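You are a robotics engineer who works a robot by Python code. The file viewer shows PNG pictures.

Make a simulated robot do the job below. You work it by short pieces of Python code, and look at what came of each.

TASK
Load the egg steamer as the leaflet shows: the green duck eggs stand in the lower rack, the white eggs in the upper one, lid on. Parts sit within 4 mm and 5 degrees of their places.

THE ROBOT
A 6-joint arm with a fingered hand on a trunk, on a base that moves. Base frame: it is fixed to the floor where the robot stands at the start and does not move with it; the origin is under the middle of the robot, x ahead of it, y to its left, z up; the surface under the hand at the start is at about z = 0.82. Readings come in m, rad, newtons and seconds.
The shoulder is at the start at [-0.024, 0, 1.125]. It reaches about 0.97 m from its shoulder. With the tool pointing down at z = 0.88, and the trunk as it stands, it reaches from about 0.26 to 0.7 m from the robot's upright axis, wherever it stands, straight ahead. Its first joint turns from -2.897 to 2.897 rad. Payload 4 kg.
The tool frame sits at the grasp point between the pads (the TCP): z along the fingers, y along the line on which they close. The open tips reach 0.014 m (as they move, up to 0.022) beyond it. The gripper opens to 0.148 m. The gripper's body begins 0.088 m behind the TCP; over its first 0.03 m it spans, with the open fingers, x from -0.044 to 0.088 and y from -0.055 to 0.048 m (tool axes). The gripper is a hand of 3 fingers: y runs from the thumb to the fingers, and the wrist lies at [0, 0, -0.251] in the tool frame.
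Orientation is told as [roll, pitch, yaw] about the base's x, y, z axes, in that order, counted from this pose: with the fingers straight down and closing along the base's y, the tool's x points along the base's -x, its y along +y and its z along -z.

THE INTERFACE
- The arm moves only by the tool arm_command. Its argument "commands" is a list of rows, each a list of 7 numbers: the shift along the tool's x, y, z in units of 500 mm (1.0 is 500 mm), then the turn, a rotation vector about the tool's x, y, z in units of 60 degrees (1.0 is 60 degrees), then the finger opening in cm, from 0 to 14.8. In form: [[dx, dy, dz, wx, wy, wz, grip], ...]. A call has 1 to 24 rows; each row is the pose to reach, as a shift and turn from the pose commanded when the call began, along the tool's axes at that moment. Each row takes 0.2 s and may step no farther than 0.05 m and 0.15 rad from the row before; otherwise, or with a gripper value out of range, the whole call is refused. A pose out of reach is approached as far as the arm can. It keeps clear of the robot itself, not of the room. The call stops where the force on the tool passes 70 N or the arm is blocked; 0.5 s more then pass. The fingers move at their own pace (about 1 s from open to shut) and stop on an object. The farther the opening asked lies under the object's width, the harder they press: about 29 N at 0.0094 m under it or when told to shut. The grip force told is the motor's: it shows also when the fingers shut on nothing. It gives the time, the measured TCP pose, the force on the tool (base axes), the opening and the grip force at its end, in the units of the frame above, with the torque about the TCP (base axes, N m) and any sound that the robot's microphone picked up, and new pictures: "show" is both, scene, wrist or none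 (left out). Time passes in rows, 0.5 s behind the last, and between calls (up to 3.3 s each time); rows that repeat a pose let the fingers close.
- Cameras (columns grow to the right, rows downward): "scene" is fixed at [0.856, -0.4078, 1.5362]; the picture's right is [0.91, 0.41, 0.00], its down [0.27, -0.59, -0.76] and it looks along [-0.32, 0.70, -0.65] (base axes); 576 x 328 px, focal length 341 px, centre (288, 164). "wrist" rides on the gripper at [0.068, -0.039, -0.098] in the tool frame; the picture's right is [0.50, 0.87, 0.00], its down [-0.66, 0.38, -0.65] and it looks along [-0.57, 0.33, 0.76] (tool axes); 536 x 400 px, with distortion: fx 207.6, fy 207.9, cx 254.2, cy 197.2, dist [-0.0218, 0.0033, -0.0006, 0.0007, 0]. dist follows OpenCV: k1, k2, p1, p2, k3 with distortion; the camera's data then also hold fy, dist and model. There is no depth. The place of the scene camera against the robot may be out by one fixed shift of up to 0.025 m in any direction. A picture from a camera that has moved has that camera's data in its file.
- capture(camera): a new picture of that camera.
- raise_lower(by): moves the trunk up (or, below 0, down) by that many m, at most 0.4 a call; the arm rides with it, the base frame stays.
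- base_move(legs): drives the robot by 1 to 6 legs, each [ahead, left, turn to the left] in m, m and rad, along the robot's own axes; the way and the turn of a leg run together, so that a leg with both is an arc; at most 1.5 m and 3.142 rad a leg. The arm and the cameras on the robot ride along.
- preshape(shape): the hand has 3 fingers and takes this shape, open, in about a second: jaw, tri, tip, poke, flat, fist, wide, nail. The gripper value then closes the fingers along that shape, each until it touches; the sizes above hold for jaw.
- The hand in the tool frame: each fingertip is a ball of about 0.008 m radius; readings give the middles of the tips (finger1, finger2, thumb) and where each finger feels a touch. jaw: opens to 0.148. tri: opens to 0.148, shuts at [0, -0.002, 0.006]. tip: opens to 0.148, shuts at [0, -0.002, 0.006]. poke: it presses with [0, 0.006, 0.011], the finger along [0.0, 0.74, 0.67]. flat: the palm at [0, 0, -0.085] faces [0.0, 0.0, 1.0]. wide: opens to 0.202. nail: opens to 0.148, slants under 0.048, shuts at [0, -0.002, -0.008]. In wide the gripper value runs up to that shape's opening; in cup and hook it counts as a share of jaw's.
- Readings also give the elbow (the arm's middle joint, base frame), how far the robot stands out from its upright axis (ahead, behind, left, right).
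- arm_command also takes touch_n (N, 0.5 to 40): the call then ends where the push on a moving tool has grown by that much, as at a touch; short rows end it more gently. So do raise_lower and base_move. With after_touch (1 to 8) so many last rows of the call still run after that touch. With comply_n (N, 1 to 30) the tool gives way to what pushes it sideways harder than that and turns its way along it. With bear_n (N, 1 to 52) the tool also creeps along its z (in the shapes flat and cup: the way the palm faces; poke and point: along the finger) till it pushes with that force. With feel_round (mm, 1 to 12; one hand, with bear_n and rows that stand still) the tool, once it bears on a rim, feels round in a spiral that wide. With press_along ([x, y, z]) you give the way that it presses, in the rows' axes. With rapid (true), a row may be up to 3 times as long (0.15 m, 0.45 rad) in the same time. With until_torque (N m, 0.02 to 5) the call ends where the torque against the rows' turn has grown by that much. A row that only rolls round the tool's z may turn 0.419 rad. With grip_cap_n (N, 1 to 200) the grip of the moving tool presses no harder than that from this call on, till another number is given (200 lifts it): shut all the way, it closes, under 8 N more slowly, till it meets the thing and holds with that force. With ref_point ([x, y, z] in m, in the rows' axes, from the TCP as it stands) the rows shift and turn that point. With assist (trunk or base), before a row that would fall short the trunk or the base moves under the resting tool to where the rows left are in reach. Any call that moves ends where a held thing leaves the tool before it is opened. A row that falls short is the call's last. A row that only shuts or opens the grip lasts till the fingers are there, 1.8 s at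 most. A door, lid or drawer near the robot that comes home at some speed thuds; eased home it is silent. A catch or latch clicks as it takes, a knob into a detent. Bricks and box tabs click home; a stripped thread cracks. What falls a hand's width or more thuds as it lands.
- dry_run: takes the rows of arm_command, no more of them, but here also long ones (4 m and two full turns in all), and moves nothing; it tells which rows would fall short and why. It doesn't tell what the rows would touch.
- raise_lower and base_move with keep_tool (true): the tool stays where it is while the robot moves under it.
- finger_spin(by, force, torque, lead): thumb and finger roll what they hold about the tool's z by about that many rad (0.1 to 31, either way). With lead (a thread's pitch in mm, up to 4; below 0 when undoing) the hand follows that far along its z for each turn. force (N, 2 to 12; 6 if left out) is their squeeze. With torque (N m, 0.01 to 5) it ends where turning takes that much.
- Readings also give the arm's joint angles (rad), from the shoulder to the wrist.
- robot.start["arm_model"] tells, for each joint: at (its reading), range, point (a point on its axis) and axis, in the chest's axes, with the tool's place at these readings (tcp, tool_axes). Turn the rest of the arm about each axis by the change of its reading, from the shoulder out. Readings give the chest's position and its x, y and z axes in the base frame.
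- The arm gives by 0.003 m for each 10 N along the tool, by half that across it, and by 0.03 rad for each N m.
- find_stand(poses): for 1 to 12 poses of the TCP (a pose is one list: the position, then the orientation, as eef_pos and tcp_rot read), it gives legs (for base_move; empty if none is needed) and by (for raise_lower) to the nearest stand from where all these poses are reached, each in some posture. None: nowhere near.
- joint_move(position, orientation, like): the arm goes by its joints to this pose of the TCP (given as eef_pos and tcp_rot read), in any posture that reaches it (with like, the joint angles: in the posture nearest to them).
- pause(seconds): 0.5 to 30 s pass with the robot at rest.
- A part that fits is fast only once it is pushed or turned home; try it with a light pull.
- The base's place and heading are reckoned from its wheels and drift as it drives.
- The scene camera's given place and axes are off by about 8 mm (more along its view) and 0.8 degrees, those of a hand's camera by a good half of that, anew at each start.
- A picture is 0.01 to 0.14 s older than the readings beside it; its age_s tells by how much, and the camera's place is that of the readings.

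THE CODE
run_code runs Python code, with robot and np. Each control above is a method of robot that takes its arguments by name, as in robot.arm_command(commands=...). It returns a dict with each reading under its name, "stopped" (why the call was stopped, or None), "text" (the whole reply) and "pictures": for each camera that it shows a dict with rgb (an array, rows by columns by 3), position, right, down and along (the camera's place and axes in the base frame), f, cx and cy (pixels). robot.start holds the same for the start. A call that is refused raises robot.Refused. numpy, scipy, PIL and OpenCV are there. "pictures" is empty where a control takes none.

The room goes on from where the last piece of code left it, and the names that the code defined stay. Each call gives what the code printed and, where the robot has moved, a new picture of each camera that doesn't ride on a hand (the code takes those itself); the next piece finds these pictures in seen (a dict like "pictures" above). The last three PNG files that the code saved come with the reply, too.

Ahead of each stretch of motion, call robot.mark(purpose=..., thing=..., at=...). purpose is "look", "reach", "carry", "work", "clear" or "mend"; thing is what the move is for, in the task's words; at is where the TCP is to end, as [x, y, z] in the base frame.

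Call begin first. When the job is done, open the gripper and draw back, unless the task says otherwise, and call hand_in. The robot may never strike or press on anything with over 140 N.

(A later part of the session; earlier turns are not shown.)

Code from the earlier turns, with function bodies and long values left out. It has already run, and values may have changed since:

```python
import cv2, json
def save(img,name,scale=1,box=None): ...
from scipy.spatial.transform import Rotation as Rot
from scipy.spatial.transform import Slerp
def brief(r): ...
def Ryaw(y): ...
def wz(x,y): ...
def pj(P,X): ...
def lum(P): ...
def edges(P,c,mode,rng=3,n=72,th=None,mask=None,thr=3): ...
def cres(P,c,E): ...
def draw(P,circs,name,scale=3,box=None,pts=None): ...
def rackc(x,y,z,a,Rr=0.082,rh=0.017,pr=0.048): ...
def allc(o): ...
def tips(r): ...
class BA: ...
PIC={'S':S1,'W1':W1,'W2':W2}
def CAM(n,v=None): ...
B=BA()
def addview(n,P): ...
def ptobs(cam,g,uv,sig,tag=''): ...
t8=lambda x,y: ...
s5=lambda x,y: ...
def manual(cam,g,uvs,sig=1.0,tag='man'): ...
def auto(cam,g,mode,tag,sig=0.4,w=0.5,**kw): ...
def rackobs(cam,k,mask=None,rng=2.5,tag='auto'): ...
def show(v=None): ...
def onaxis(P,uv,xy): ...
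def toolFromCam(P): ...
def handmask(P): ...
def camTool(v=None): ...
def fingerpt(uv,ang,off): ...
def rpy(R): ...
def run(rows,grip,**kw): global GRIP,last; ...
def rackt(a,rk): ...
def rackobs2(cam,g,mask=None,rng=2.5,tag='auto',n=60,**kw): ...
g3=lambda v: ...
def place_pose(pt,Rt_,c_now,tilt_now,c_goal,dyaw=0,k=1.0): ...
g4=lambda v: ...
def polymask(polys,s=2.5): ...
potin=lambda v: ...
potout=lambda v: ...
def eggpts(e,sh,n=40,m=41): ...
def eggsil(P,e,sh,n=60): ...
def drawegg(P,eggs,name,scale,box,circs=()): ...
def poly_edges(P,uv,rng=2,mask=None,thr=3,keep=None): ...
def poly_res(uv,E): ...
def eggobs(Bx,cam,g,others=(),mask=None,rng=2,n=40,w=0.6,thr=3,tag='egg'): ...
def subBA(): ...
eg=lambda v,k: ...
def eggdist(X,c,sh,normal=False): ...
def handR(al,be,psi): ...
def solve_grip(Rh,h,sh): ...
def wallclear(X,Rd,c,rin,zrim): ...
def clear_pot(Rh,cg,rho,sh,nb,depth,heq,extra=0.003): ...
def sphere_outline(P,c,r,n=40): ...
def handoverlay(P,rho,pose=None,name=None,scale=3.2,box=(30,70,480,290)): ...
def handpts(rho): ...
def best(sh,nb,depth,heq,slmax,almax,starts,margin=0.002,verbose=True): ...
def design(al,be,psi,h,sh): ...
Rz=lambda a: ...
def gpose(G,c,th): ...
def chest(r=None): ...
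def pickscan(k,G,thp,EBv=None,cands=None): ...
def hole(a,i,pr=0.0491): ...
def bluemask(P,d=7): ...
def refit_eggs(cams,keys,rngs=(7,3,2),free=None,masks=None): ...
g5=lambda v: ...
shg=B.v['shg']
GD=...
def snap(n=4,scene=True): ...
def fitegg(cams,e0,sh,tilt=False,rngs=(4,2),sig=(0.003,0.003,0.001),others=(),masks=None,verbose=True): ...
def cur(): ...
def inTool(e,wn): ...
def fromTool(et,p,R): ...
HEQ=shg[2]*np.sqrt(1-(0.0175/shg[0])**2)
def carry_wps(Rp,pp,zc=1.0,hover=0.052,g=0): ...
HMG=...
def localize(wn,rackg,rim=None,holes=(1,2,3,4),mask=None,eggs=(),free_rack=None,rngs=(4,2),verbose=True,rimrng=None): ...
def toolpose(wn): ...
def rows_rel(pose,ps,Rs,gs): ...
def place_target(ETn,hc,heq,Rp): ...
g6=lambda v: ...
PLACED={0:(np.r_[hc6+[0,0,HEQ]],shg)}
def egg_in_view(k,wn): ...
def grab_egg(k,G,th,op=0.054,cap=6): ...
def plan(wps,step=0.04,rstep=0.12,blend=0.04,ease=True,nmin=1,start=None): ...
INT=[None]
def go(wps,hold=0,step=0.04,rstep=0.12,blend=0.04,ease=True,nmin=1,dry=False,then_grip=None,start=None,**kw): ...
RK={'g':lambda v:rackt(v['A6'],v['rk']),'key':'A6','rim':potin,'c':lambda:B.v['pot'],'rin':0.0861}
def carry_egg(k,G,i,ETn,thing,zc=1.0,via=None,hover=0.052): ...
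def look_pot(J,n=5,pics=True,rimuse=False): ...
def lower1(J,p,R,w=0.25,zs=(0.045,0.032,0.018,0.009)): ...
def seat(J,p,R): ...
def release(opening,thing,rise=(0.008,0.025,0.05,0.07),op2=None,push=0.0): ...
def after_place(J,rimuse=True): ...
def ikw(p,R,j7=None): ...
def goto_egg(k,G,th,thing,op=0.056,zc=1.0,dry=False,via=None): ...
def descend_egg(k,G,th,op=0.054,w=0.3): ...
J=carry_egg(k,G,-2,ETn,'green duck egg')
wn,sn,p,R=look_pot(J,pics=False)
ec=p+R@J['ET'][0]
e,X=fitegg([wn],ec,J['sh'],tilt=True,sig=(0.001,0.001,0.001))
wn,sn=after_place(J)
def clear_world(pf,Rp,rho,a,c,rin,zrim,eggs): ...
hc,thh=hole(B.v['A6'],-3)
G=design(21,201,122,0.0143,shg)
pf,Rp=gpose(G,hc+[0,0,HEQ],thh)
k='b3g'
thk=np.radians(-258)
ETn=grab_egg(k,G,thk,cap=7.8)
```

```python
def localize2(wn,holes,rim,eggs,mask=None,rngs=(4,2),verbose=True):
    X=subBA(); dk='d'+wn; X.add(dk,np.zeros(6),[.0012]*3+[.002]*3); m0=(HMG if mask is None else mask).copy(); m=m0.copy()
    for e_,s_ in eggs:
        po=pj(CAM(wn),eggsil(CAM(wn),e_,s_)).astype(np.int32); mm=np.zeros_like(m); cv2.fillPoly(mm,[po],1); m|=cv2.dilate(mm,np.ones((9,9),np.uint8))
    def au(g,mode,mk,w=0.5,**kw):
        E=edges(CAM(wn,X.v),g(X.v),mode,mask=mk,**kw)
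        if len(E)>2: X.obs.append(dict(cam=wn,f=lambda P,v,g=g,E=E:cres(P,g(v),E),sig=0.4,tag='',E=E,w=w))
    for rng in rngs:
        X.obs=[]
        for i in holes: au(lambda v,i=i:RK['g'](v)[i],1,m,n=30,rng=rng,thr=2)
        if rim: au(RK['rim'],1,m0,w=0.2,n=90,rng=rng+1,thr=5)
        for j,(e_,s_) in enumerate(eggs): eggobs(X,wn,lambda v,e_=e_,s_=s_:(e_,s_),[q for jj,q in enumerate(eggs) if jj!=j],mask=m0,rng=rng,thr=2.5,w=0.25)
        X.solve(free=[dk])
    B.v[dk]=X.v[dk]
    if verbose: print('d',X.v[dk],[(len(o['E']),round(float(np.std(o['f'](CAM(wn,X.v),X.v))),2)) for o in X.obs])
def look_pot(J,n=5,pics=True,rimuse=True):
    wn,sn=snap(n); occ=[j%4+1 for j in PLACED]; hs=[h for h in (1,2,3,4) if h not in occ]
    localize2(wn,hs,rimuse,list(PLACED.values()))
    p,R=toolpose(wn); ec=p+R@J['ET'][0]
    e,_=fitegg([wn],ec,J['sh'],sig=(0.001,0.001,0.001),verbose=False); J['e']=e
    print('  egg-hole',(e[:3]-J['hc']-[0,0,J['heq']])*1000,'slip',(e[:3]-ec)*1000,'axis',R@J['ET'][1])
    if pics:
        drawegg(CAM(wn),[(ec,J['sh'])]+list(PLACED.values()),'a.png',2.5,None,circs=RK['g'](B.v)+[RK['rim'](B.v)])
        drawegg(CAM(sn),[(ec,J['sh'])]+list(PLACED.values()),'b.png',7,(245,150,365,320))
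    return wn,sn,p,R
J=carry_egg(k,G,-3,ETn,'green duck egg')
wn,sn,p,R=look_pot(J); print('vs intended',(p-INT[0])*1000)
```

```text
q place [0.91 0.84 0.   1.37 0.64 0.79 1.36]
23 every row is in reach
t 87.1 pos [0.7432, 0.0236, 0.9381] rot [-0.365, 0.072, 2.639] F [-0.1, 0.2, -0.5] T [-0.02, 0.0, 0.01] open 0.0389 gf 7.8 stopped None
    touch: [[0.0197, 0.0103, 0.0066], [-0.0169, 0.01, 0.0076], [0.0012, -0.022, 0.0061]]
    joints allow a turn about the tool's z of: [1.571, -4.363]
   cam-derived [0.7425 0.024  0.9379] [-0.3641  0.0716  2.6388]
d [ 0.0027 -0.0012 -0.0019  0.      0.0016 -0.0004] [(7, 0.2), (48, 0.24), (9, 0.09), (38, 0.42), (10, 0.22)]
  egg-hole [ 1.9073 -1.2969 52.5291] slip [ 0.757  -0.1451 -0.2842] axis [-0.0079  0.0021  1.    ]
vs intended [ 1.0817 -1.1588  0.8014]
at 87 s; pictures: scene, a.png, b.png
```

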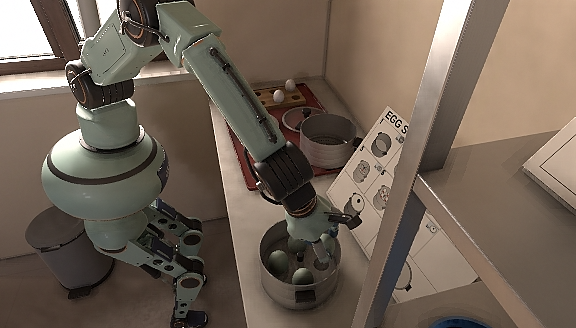

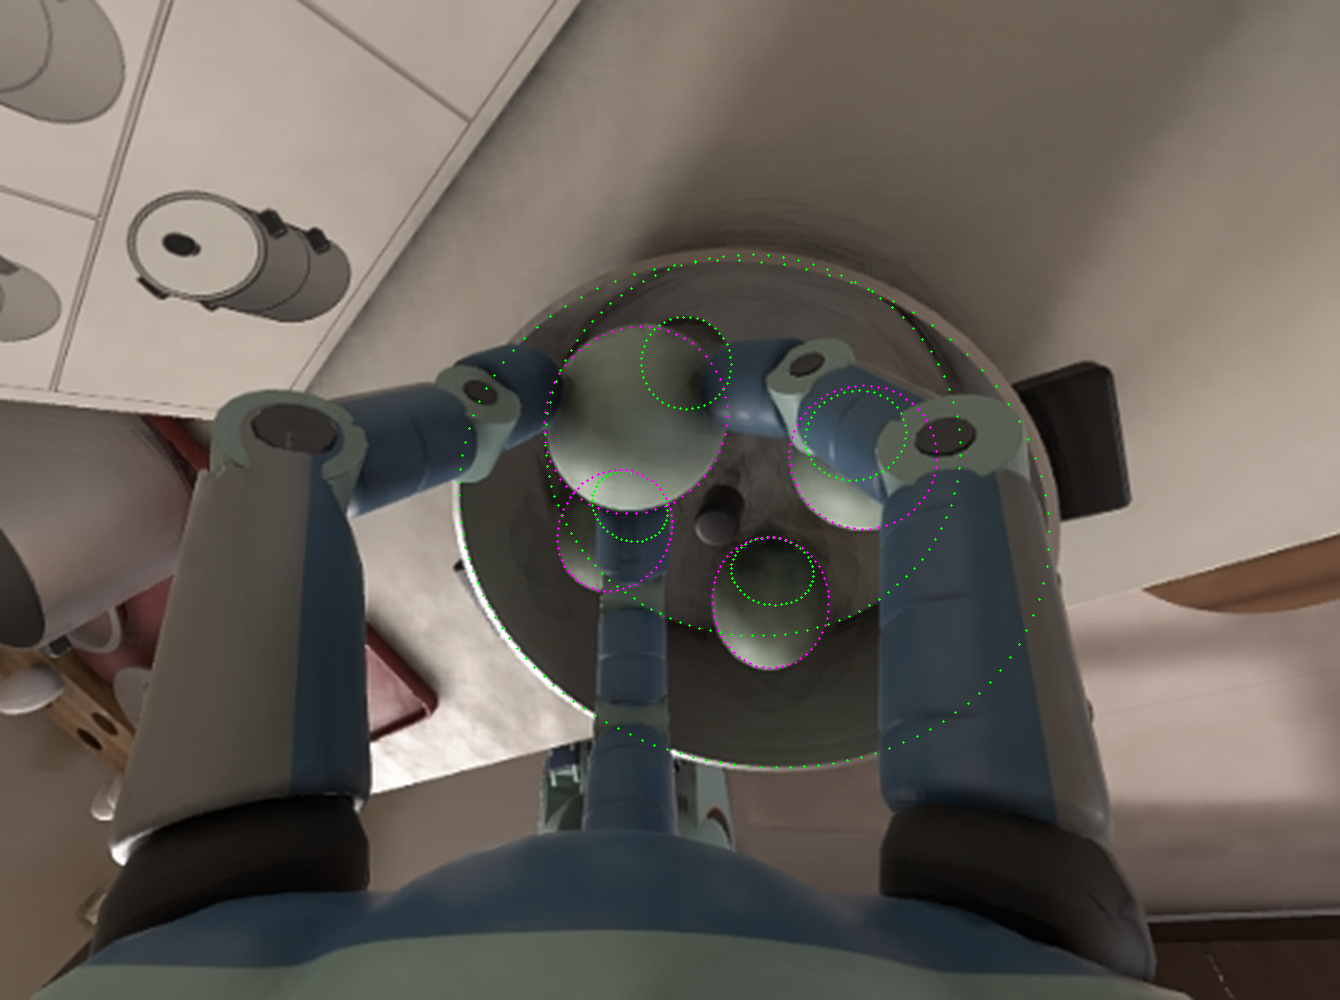

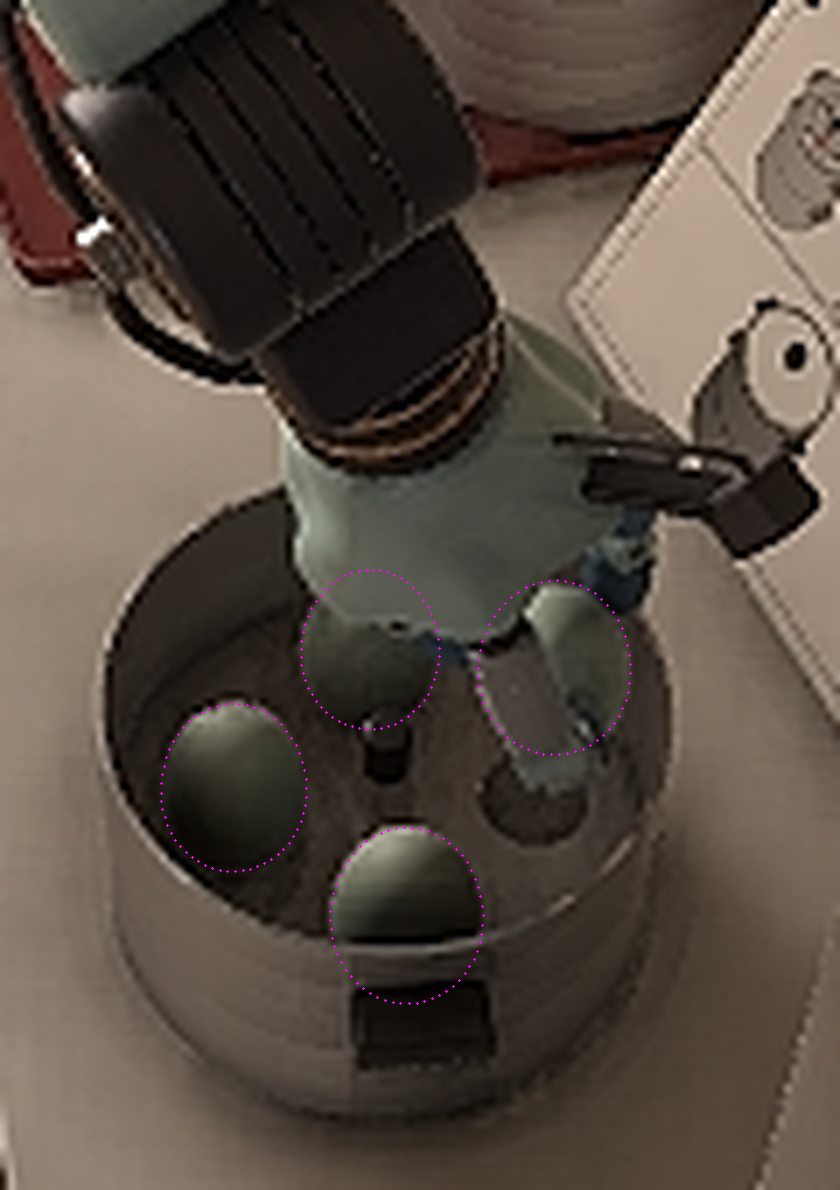

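```python
J['ET']=(R.T@(J['e'][:3]-p),J['ET'][1]); print(J['ET'])
inw=-np.array([np.cos(thh),np.sin(thh),0])
J['pf']=place_target(J['ET'],J['hc'],J['heq'],J['Rp'])+0.0005*inw
print(clear_world(J['pf'],J['Rp'],0.0275,B.v['A6'],B.v['pot'],0.0861,0.9146,PLACED))
lower1(J,p,R,w=0.0,zs=(0.047,0.036,0.024,0.017,0.015))
wn,sn,p,R=look_pot(J); print((p-J['pf'])*1000)
```

```text
(array([-0.0001,  0.002 ,  0.0201]), array([ 0.0642, -0.3518, -0.9339]))
{'wall': 2.5, 'post': 0.1, 'n0': 14.4, 'n-1': 21.9, 'n-2': 3.3}
t 88.6 pos [0.7408, 0.0246, 0.8999] rot [-0.358, 0.069, 2.63] F [-0.4, 0.1, -0.4] T [-0.01, 0.01, -0.01] open 0.0391 gf 7.2 stopped None
    touch: [[0.0189, 0.0103, 0.0065], [-0.0168, 0.01, 0.0083], [0.0013, -0.0221, 0.0063]]
    joints allow a turn about the tool's z of: [1.571, -4.363]
   cam-derived [0.7406 0.0235 0.8999] [-0.3581  0.0685  2.6312]
d [ 0.0006 -0.0007 -0.0013  0.0001  0.     -0.0001] [(57, 0.43), (10, 0.21), (39, 0.57), (19, 0.35)]
  egg-hole [-0.6341 -0.7345 14.5914] slip [-0.2601  0.349  -0.4373] axis [-0.0023  0.0037  1.    ]
[ 0.0687 -0.7861 15.0403]
at 89 s; pictures: scene, a.png, b.png
```

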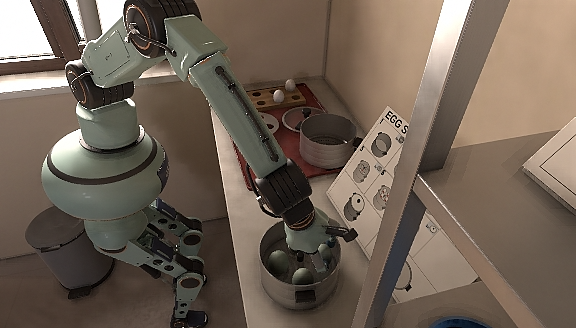

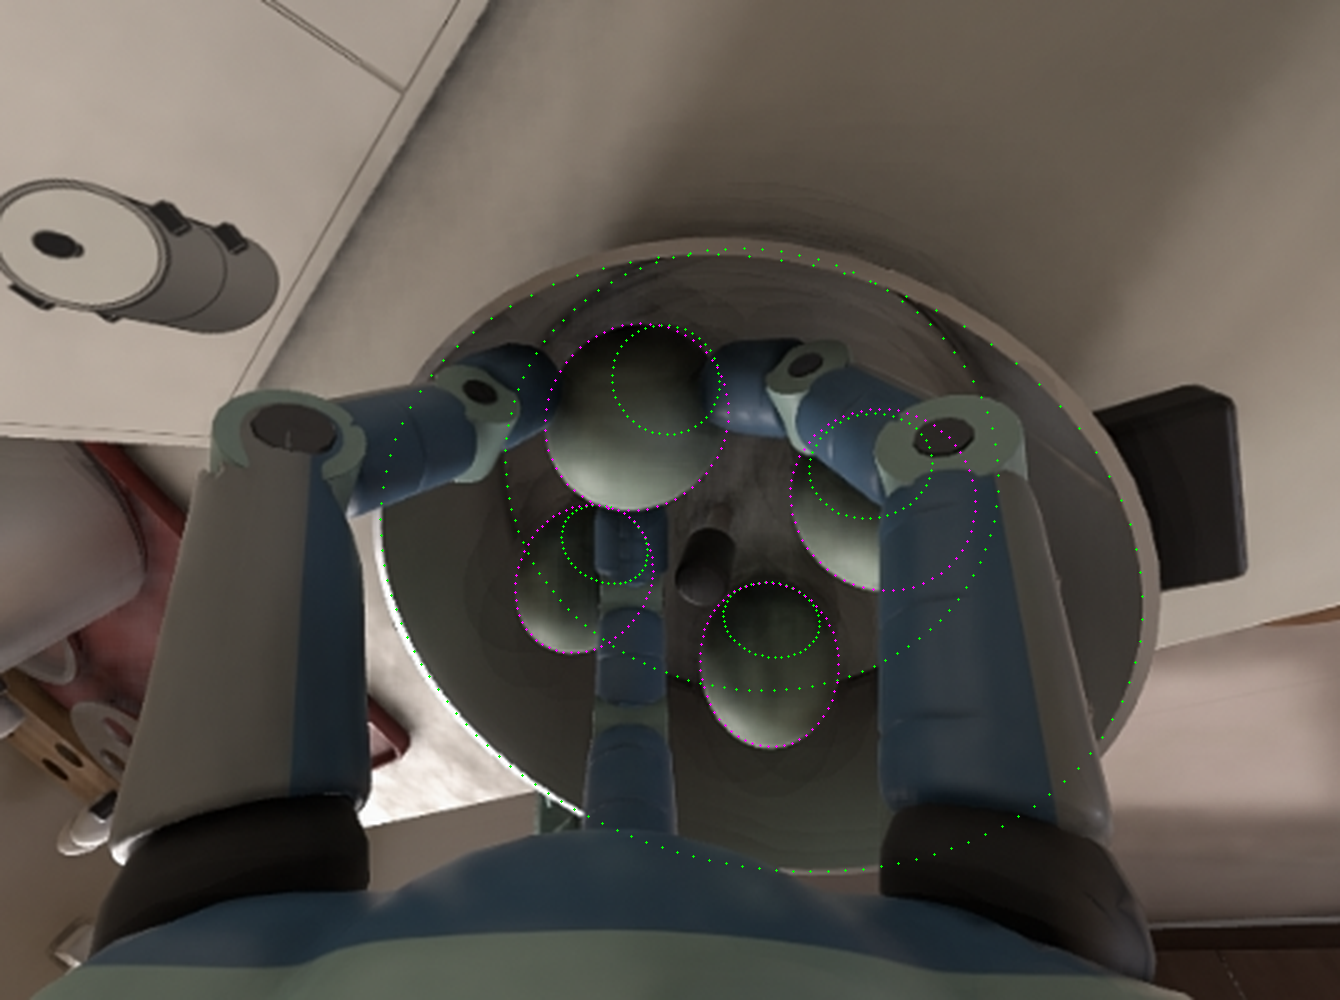

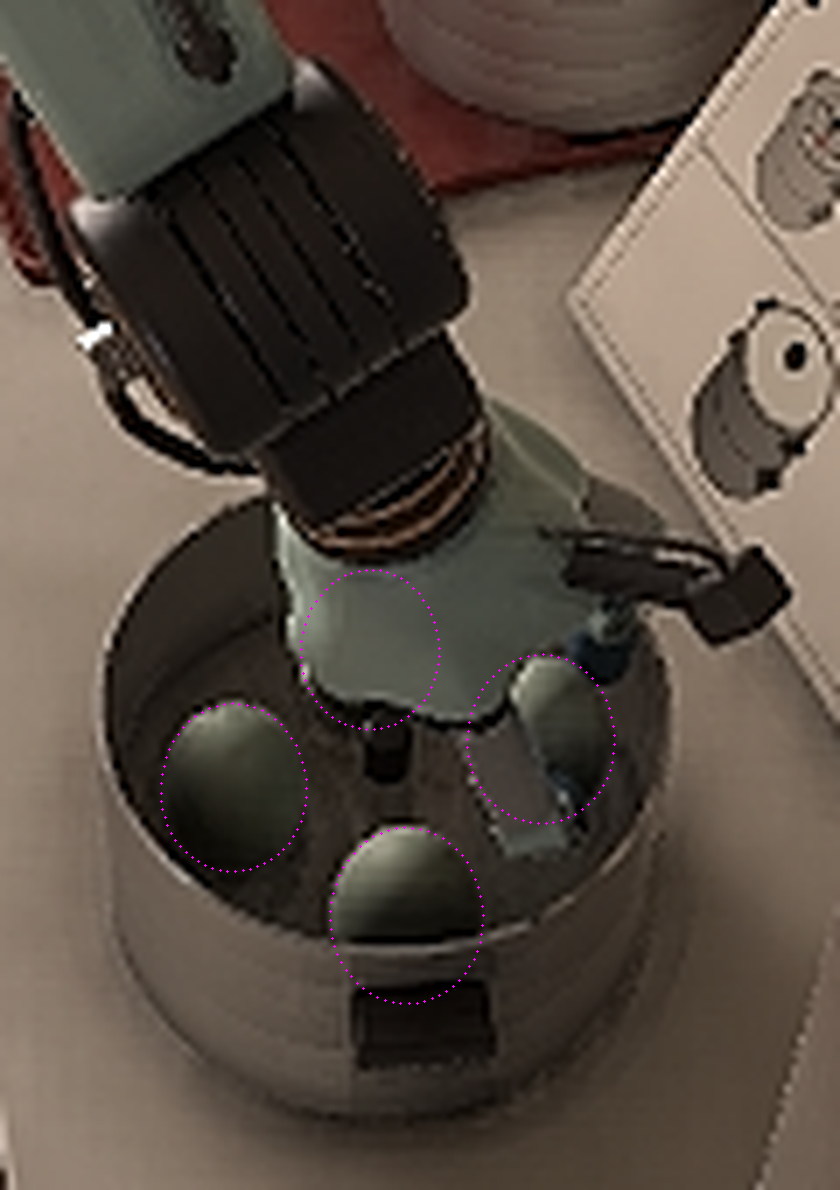

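```python
J['pf']=J['pf']+[0.0003,-0.0002,0.0003]
ps=[J['pf']+[0,0,z] for z in (0.011,0.007,0.004,0.002,0.0,-0.0018,-0.0035)]
run(rows_rel((p,R),ps,[J['Rp']]*7,[0]*7),0,touch_n=2)
wn,sn,p,R=look_pot(J); print((p-J['pf'])*1000)
```

```text
t 90.3 pos [0.7406, 0.0244, 0.8868] rot [-0.363, 0.065, 2.638] F [-0.5, -0.8, -0.2] T [-0.04, 0.02, 0.03] open 0.0393 gf 7.5 stopped stopped in row 6: the force on the tool changed by as much as was asked; the commanded pose now lies on the row's line, as far along as the tool got
    touch: [[0.0185, 0.0103, 0.0067], [-0.018, 0.0102, 0.0081], [0.0014, -0.0225, 0.0058]]
    joints allow a turn about the tool's z of: [1.571, -4.363]
    stopped in row 6: the force on the tool changed by as much as was asked; the commanded pose now lies on the row's line, as far along as the tool got
   cam-derived [0.7406 0.0242 0.887 ] [-0.3629  0.0653  2.6381]
d [ 0.0018 -0.0016 -0.0005  0.0007  0.0005 -0.0003] [(45, 0.41), (11, 0.25), (38, 0.75), (20, 0.29)]
  egg-hole [0.1075 0.0188 0.5859] slip [-0.3084  0.304  -0.4928] axis [-0.003  -0.0013  1.    ]
[0.5699 0.093  0.7681]
at 90 s; pictures: scene, a.png, b.png
```

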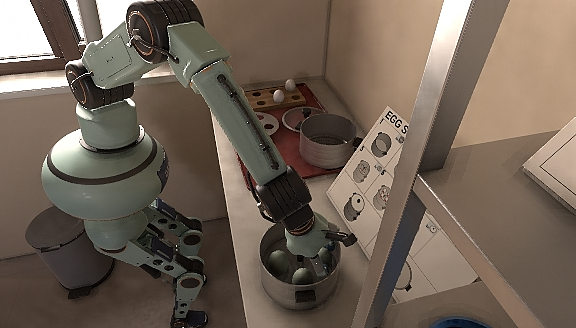

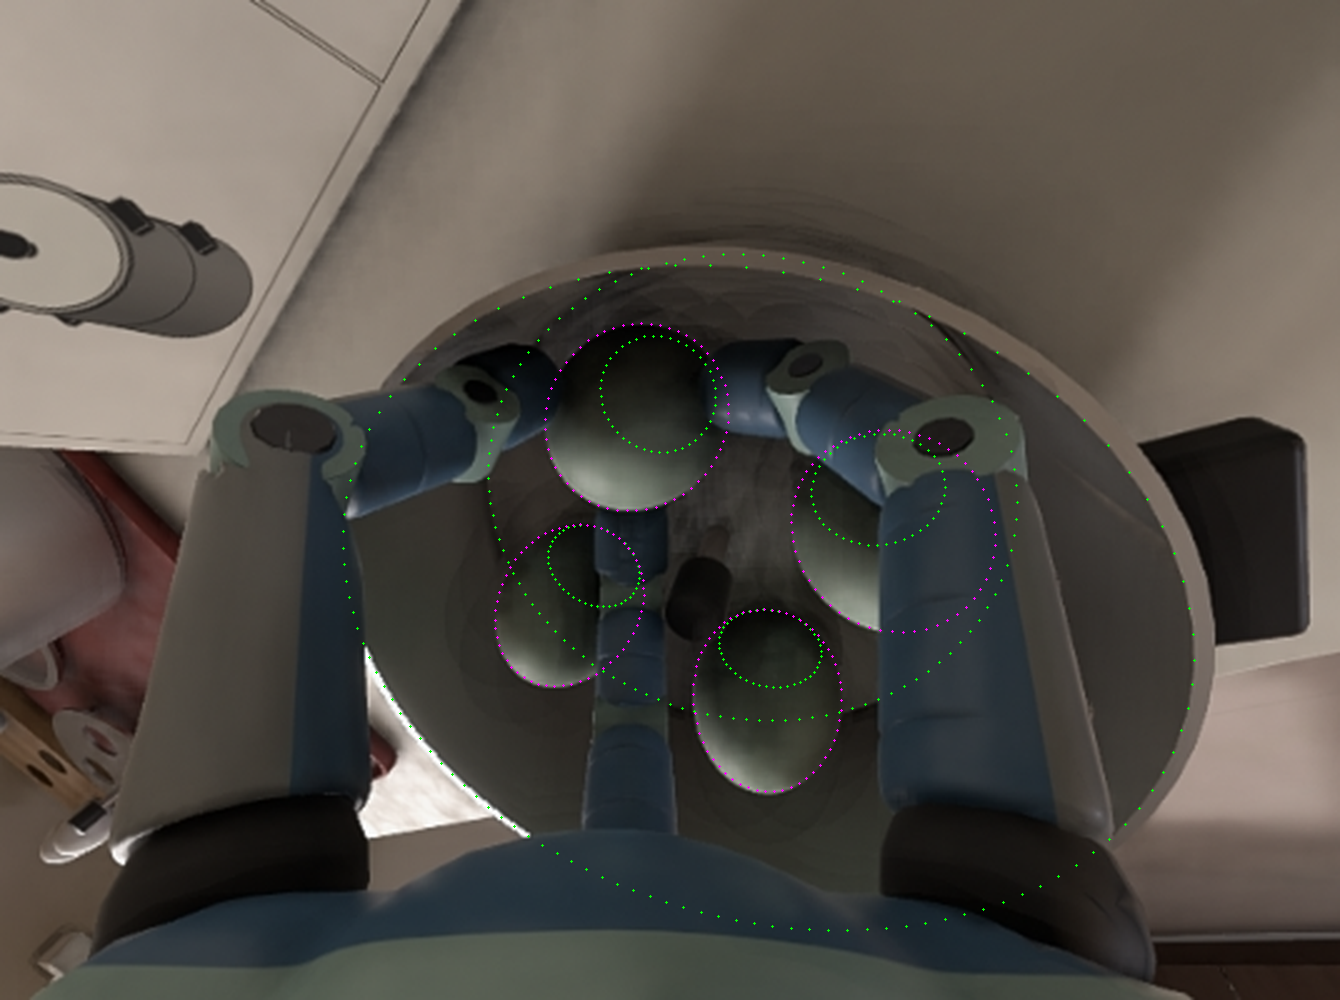

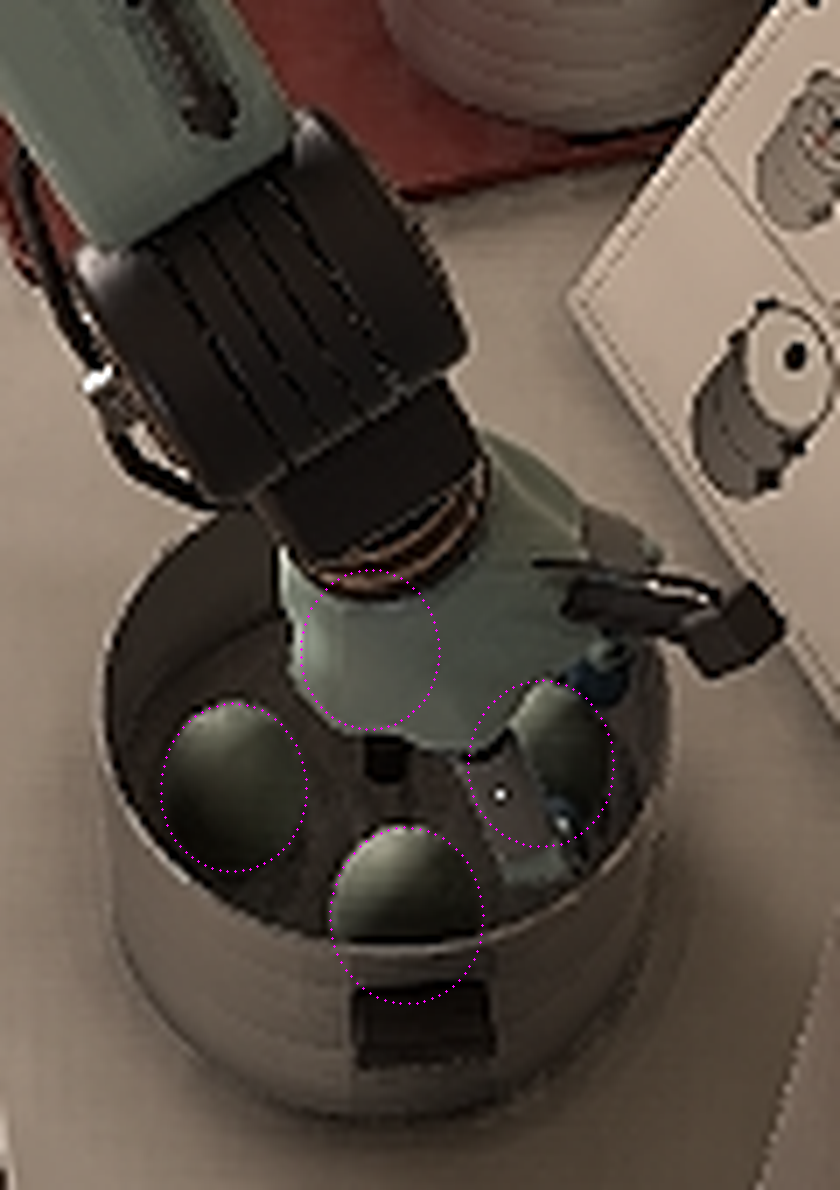

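```python
release(0.045,'green duck egg',op2=0.05,push=0.0005)
wn,sn=after_place(J)
save(np.clip(PIC[wn]['rgb']*1.5,0,255),'c.png',4,(150,50,450,320))
```

```text
t 92.5 pos [0.7392, 0.0253, 0.9589] rot [-0.363, 0.065, 2.636] F [-0.2, 0.5, 0.3] T [0.01, -0.01, 0.02] open 0.0507 gf 0.0 stopped None
    joints allow a turn about the tool's z of: [1.571, -4.363]
   cam-derived [0.7399 0.0253 0.9595] [-0.3633  0.0657  2.6362]
d [ 0.0023 -0.0009  0.0006  0.0006  0.0017 -0.0001] [(52, 0.17)] 
  rack off centre [2.1582 1.7244]
  egg 0 off [-0.6  0.7  0.4] tilt [0.7 1.1] +- [4.5 4.4]
  egg -1 off [0.2 0.  0.8] tilt [-2.2 -2.6] +- [1.4 1.5]
  egg -2 off [-0.6  0.3 -0.4] tilt [-2.5  0.6] +- [2.4 3.2]
  egg -3 off [-0.5  0.7  0.1] tilt [-3.9 -1.3] +- [1.9 1.8]
at 93 s; pictures: scene, a.png, b.png, c.png
```

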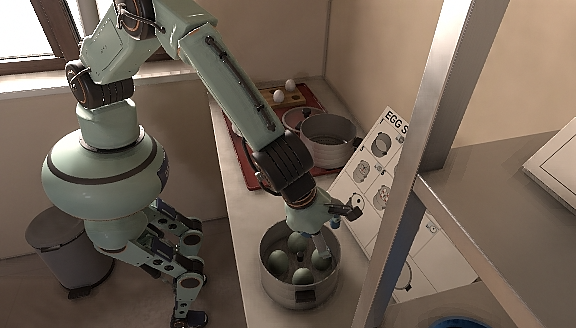

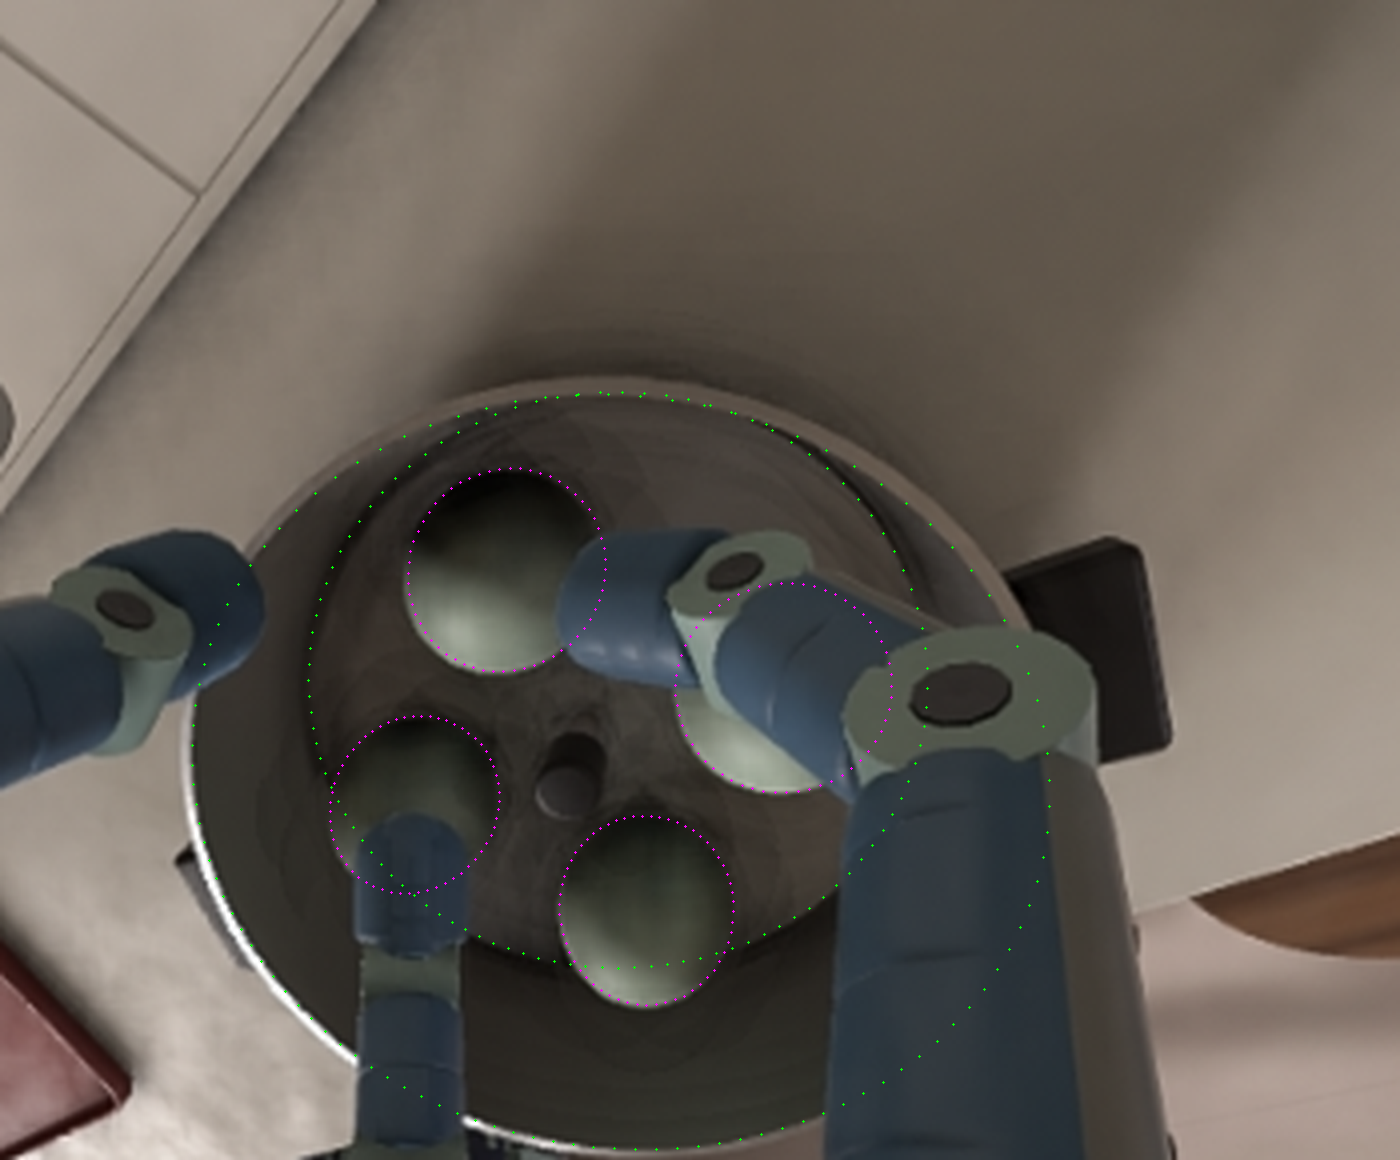

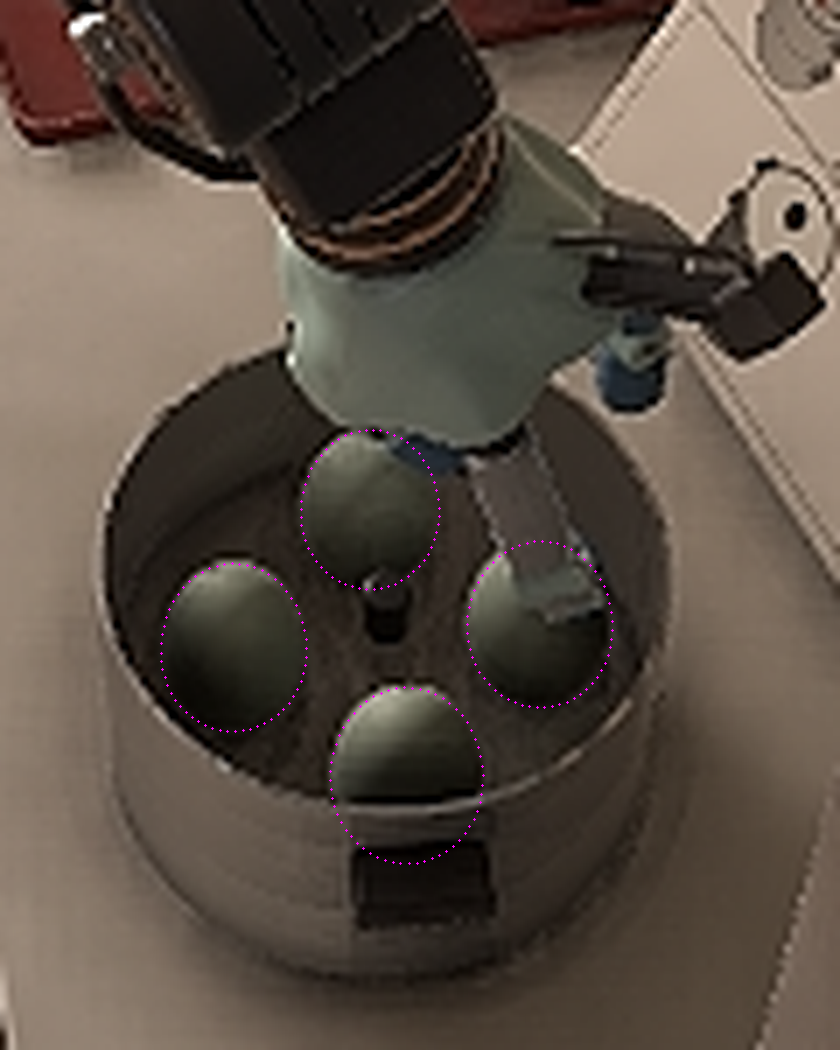

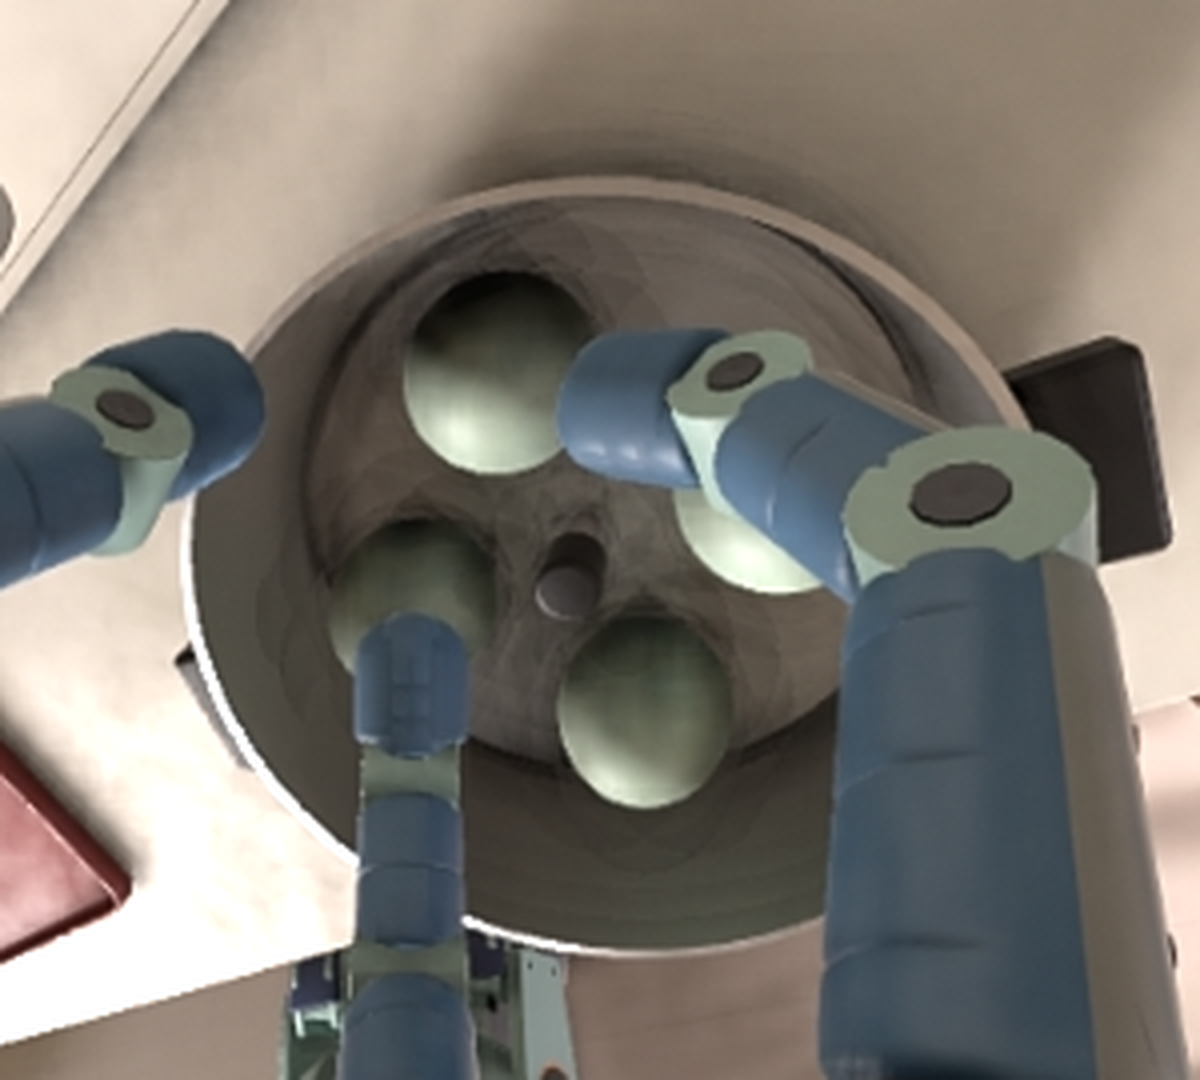

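```python
W37=wn; S37=sn; print(wn,sn)
def boxpts(c,phi,ro,w,zt,zb,ri=0.0865):
    e=np.array([np.cos(phi),np.sin(phi),0]); t=np.array([-e[1],e[0],0]); C=[np.array([c[0],c[1],z])+e*r+t*s*w for r in (ri,ro) for s in (-1,1) for z in (zt,zb)]
    out=[]
    for i in range(8):
        for j in range(i):
            if bin(i^j).count('1')==1: out+=[C[i]*a+C[j]*(1-a) for a in np.linspace(0,1,12)]
    return np.array(out)
def crop_at(cam,X,half,scale,pts=None,circs=(),gain=1.5):
    P=dict(CAM(cam)); P['rgb']=np.clip(P['rgb']*gain,0,255); u=pj(P,np.array(X)); x0=int(np.clip(u[0]-half,0,P['rgb'].shape[1]-2*half)); y0=int(np.clip(u[1]-half,0,P['rgb'].shape[0]-2*half))
    return draw(P,list(circs),None,scale,(x0,y0,x0+2*half,y0+2*half),pts=None if pts is None else pj(P,pts))
bas=B.v['bas']; pot=B.v['pot']
hb=dict(phi=np.radians(180),ro=0.108,w=0.02,zt=0.898,zb=0.886)
def hshow(hb):
    bp=np.vstack([boxpts(bas,hb['phi']+k*np.pi,hb['ro'],hb['w'],hb['zt'],hb['zb']) for k in (0,1)]); X=bp[:144].mean(0)
    return np.vstack([np.hstack([crop_at('W2',X,25,10,bp),crop_at('W3',X,62,500/124,bp),crop_at('W4',X,62,500/124,bp)]),np.hstack([crop_at('W1',X,25,10,bp),crop_at('S',bas[:3]-[0,0,.03],50,5,bp),crop_at('W8',X,62,500/124,bp)])])
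save(hshow(hb),'a.png')
save(np.hstack([crop_at('S37',bas[:3]-[0,0,.05],40,10,circs=[bas,[*bas[:2],0.832,0.0885],[*bas[:2],0.824,0.083]]),crop_at('W2',bas[:3]-[0,0,.04],66,800/132,circs=[bas,[*bas[:2],0.832,0.0885],[*bas[:2],0.826,0.083]])]),'b.png')
```

```text
W37 S37
at 93 s; pictures: a.png, b.png
```

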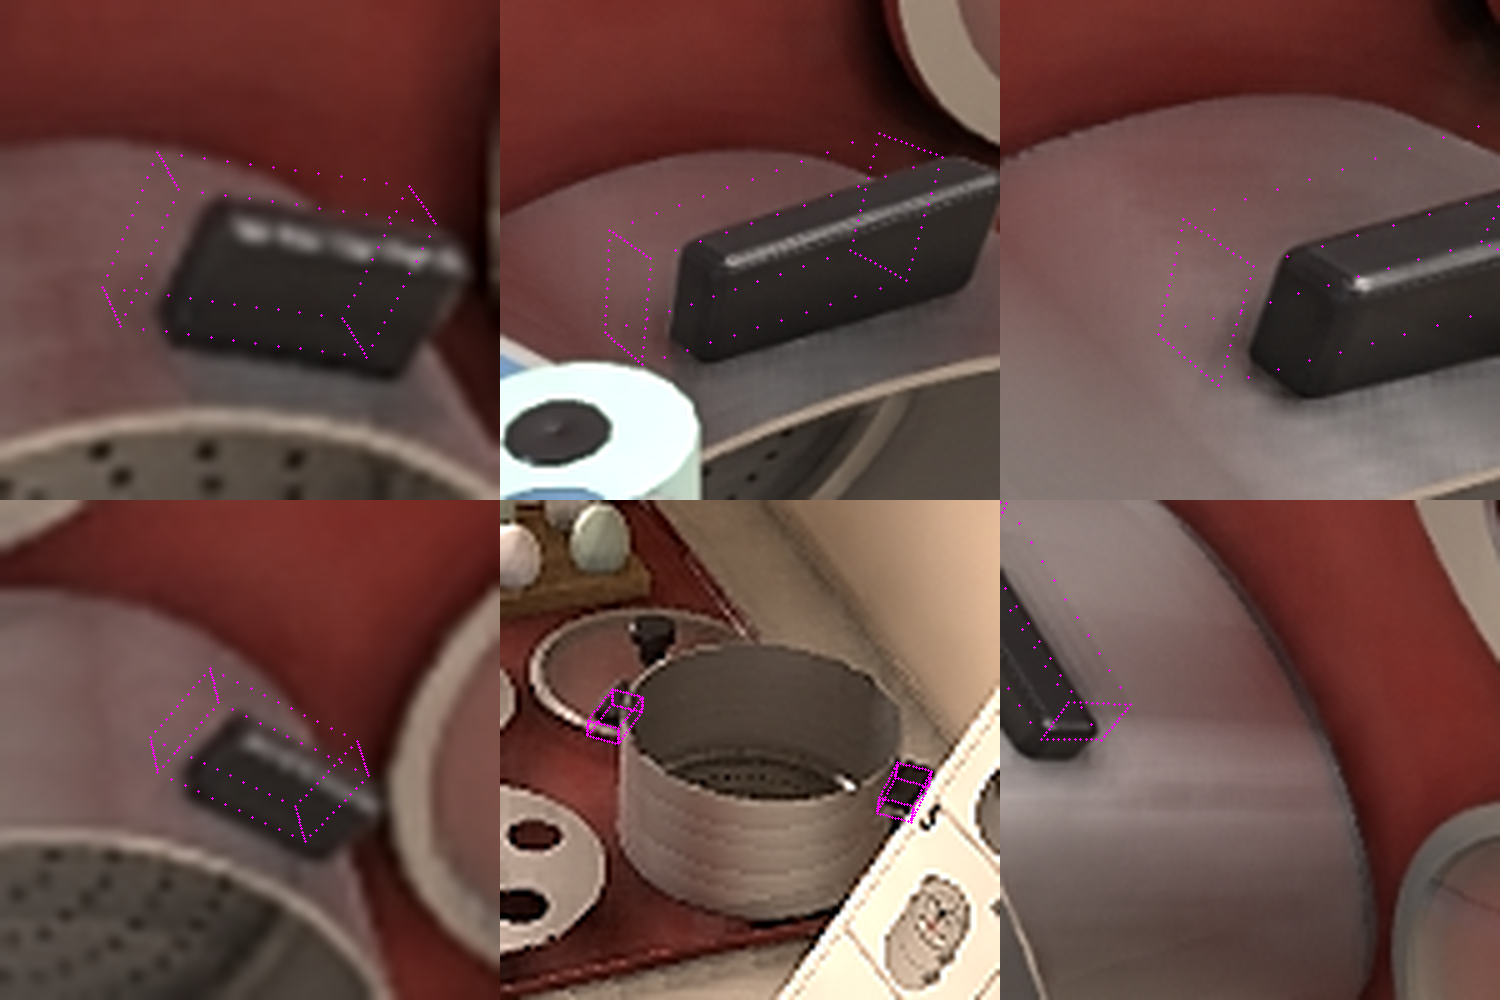

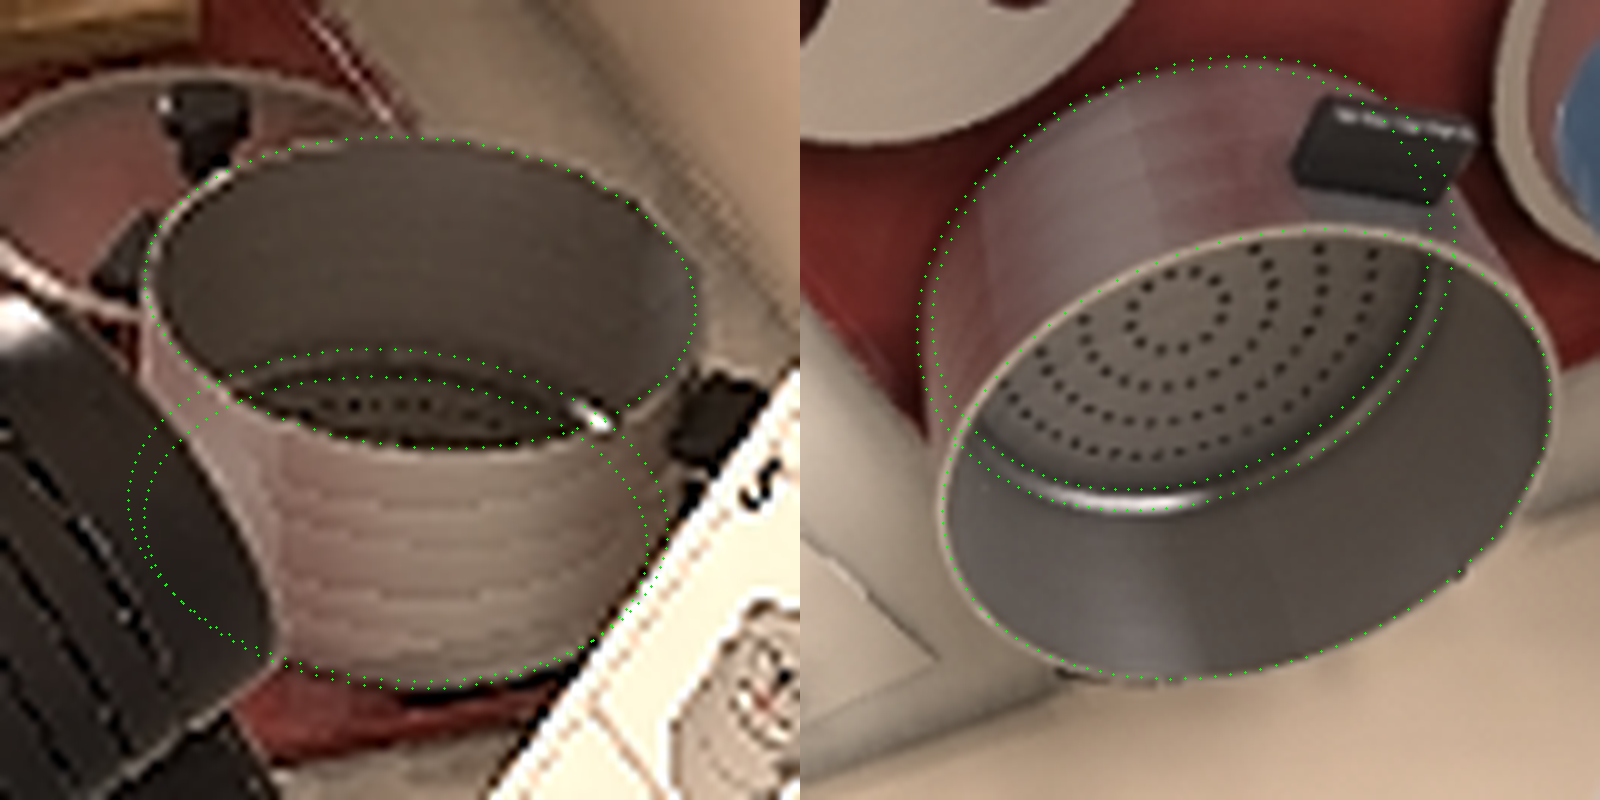

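```python
YB=np.radians(-123); Rb=Ryaw(YB); cb=np.array([0.6062,0.4478])
p,R=cur(); sl=Slerp([0,1],Rot.from_matrix([R,Rb]))
wps=[((0.70,0.06,1.01),sl(0.2).as_matrix(),0.07),((0.585,0.27,1.02),sl(0.75).as_matrix(),0.148),((cb[0],cb[1],0.99),Rb,0.148)]
assert go(wps,step=0.045,rstep=0.14,blend=0.07,dry=True)
robot.mark(purpose='reach',thing='steamer basket',at=[0.606,0.448,0.905])
go(wps,step=0.045,rstep=0.14,blend=0.07)
last=robot.preshape(shape='wide'); GRIP=0.202; brief(last); print(last['fingertips'])
wn,sn=snap(6); WB1,SB1=wn,sn
draw(CAM(wn),[bas,[*bas[:2],0.826,0.083]],'a.png',2.5,pts=pj(CAM(wn),tips(last)))
a=drawegg(CAM(sn),list(PLACED.values()),None,9,(250,205,350,305)); b=crop_at(sn,[0.606,0.448,1.0],50,9,gain=1.2); save(np.hstack([a,b]),'b.png')
```

```text
15 every row is in reach
t 96.0 pos [0.6057, 0.4473, 0.988] rot [0.001, -0.001, -2.143] F [0.4, -1.2, -0.5] T [0.03, -0.02, -0.01] open 0.1476 gf 0.0 stopped None
    joints allow a turn about the tool's z of: [1.745, -4.014]
   cam-derived [0.6062 0.447  0.9875] [ 0.0006 -0.0003 -2.143 ]
t 96.9 pos [0.6067, 0.4479, 0.9877] rot [0.001, -0.001, -2.143] F [-0.4, -1.6, -0.5] T [-0.02, 0.01, -0.02] open 0.2017 gf 0.1 stopped None
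[[0.0951, 0.0547, -0.0115], [-0.0945, 0.0557, -0.01], [0.0002, -0.1089, -0.0138]]
at 97 s; pictures: scene, a.png, b.png
```

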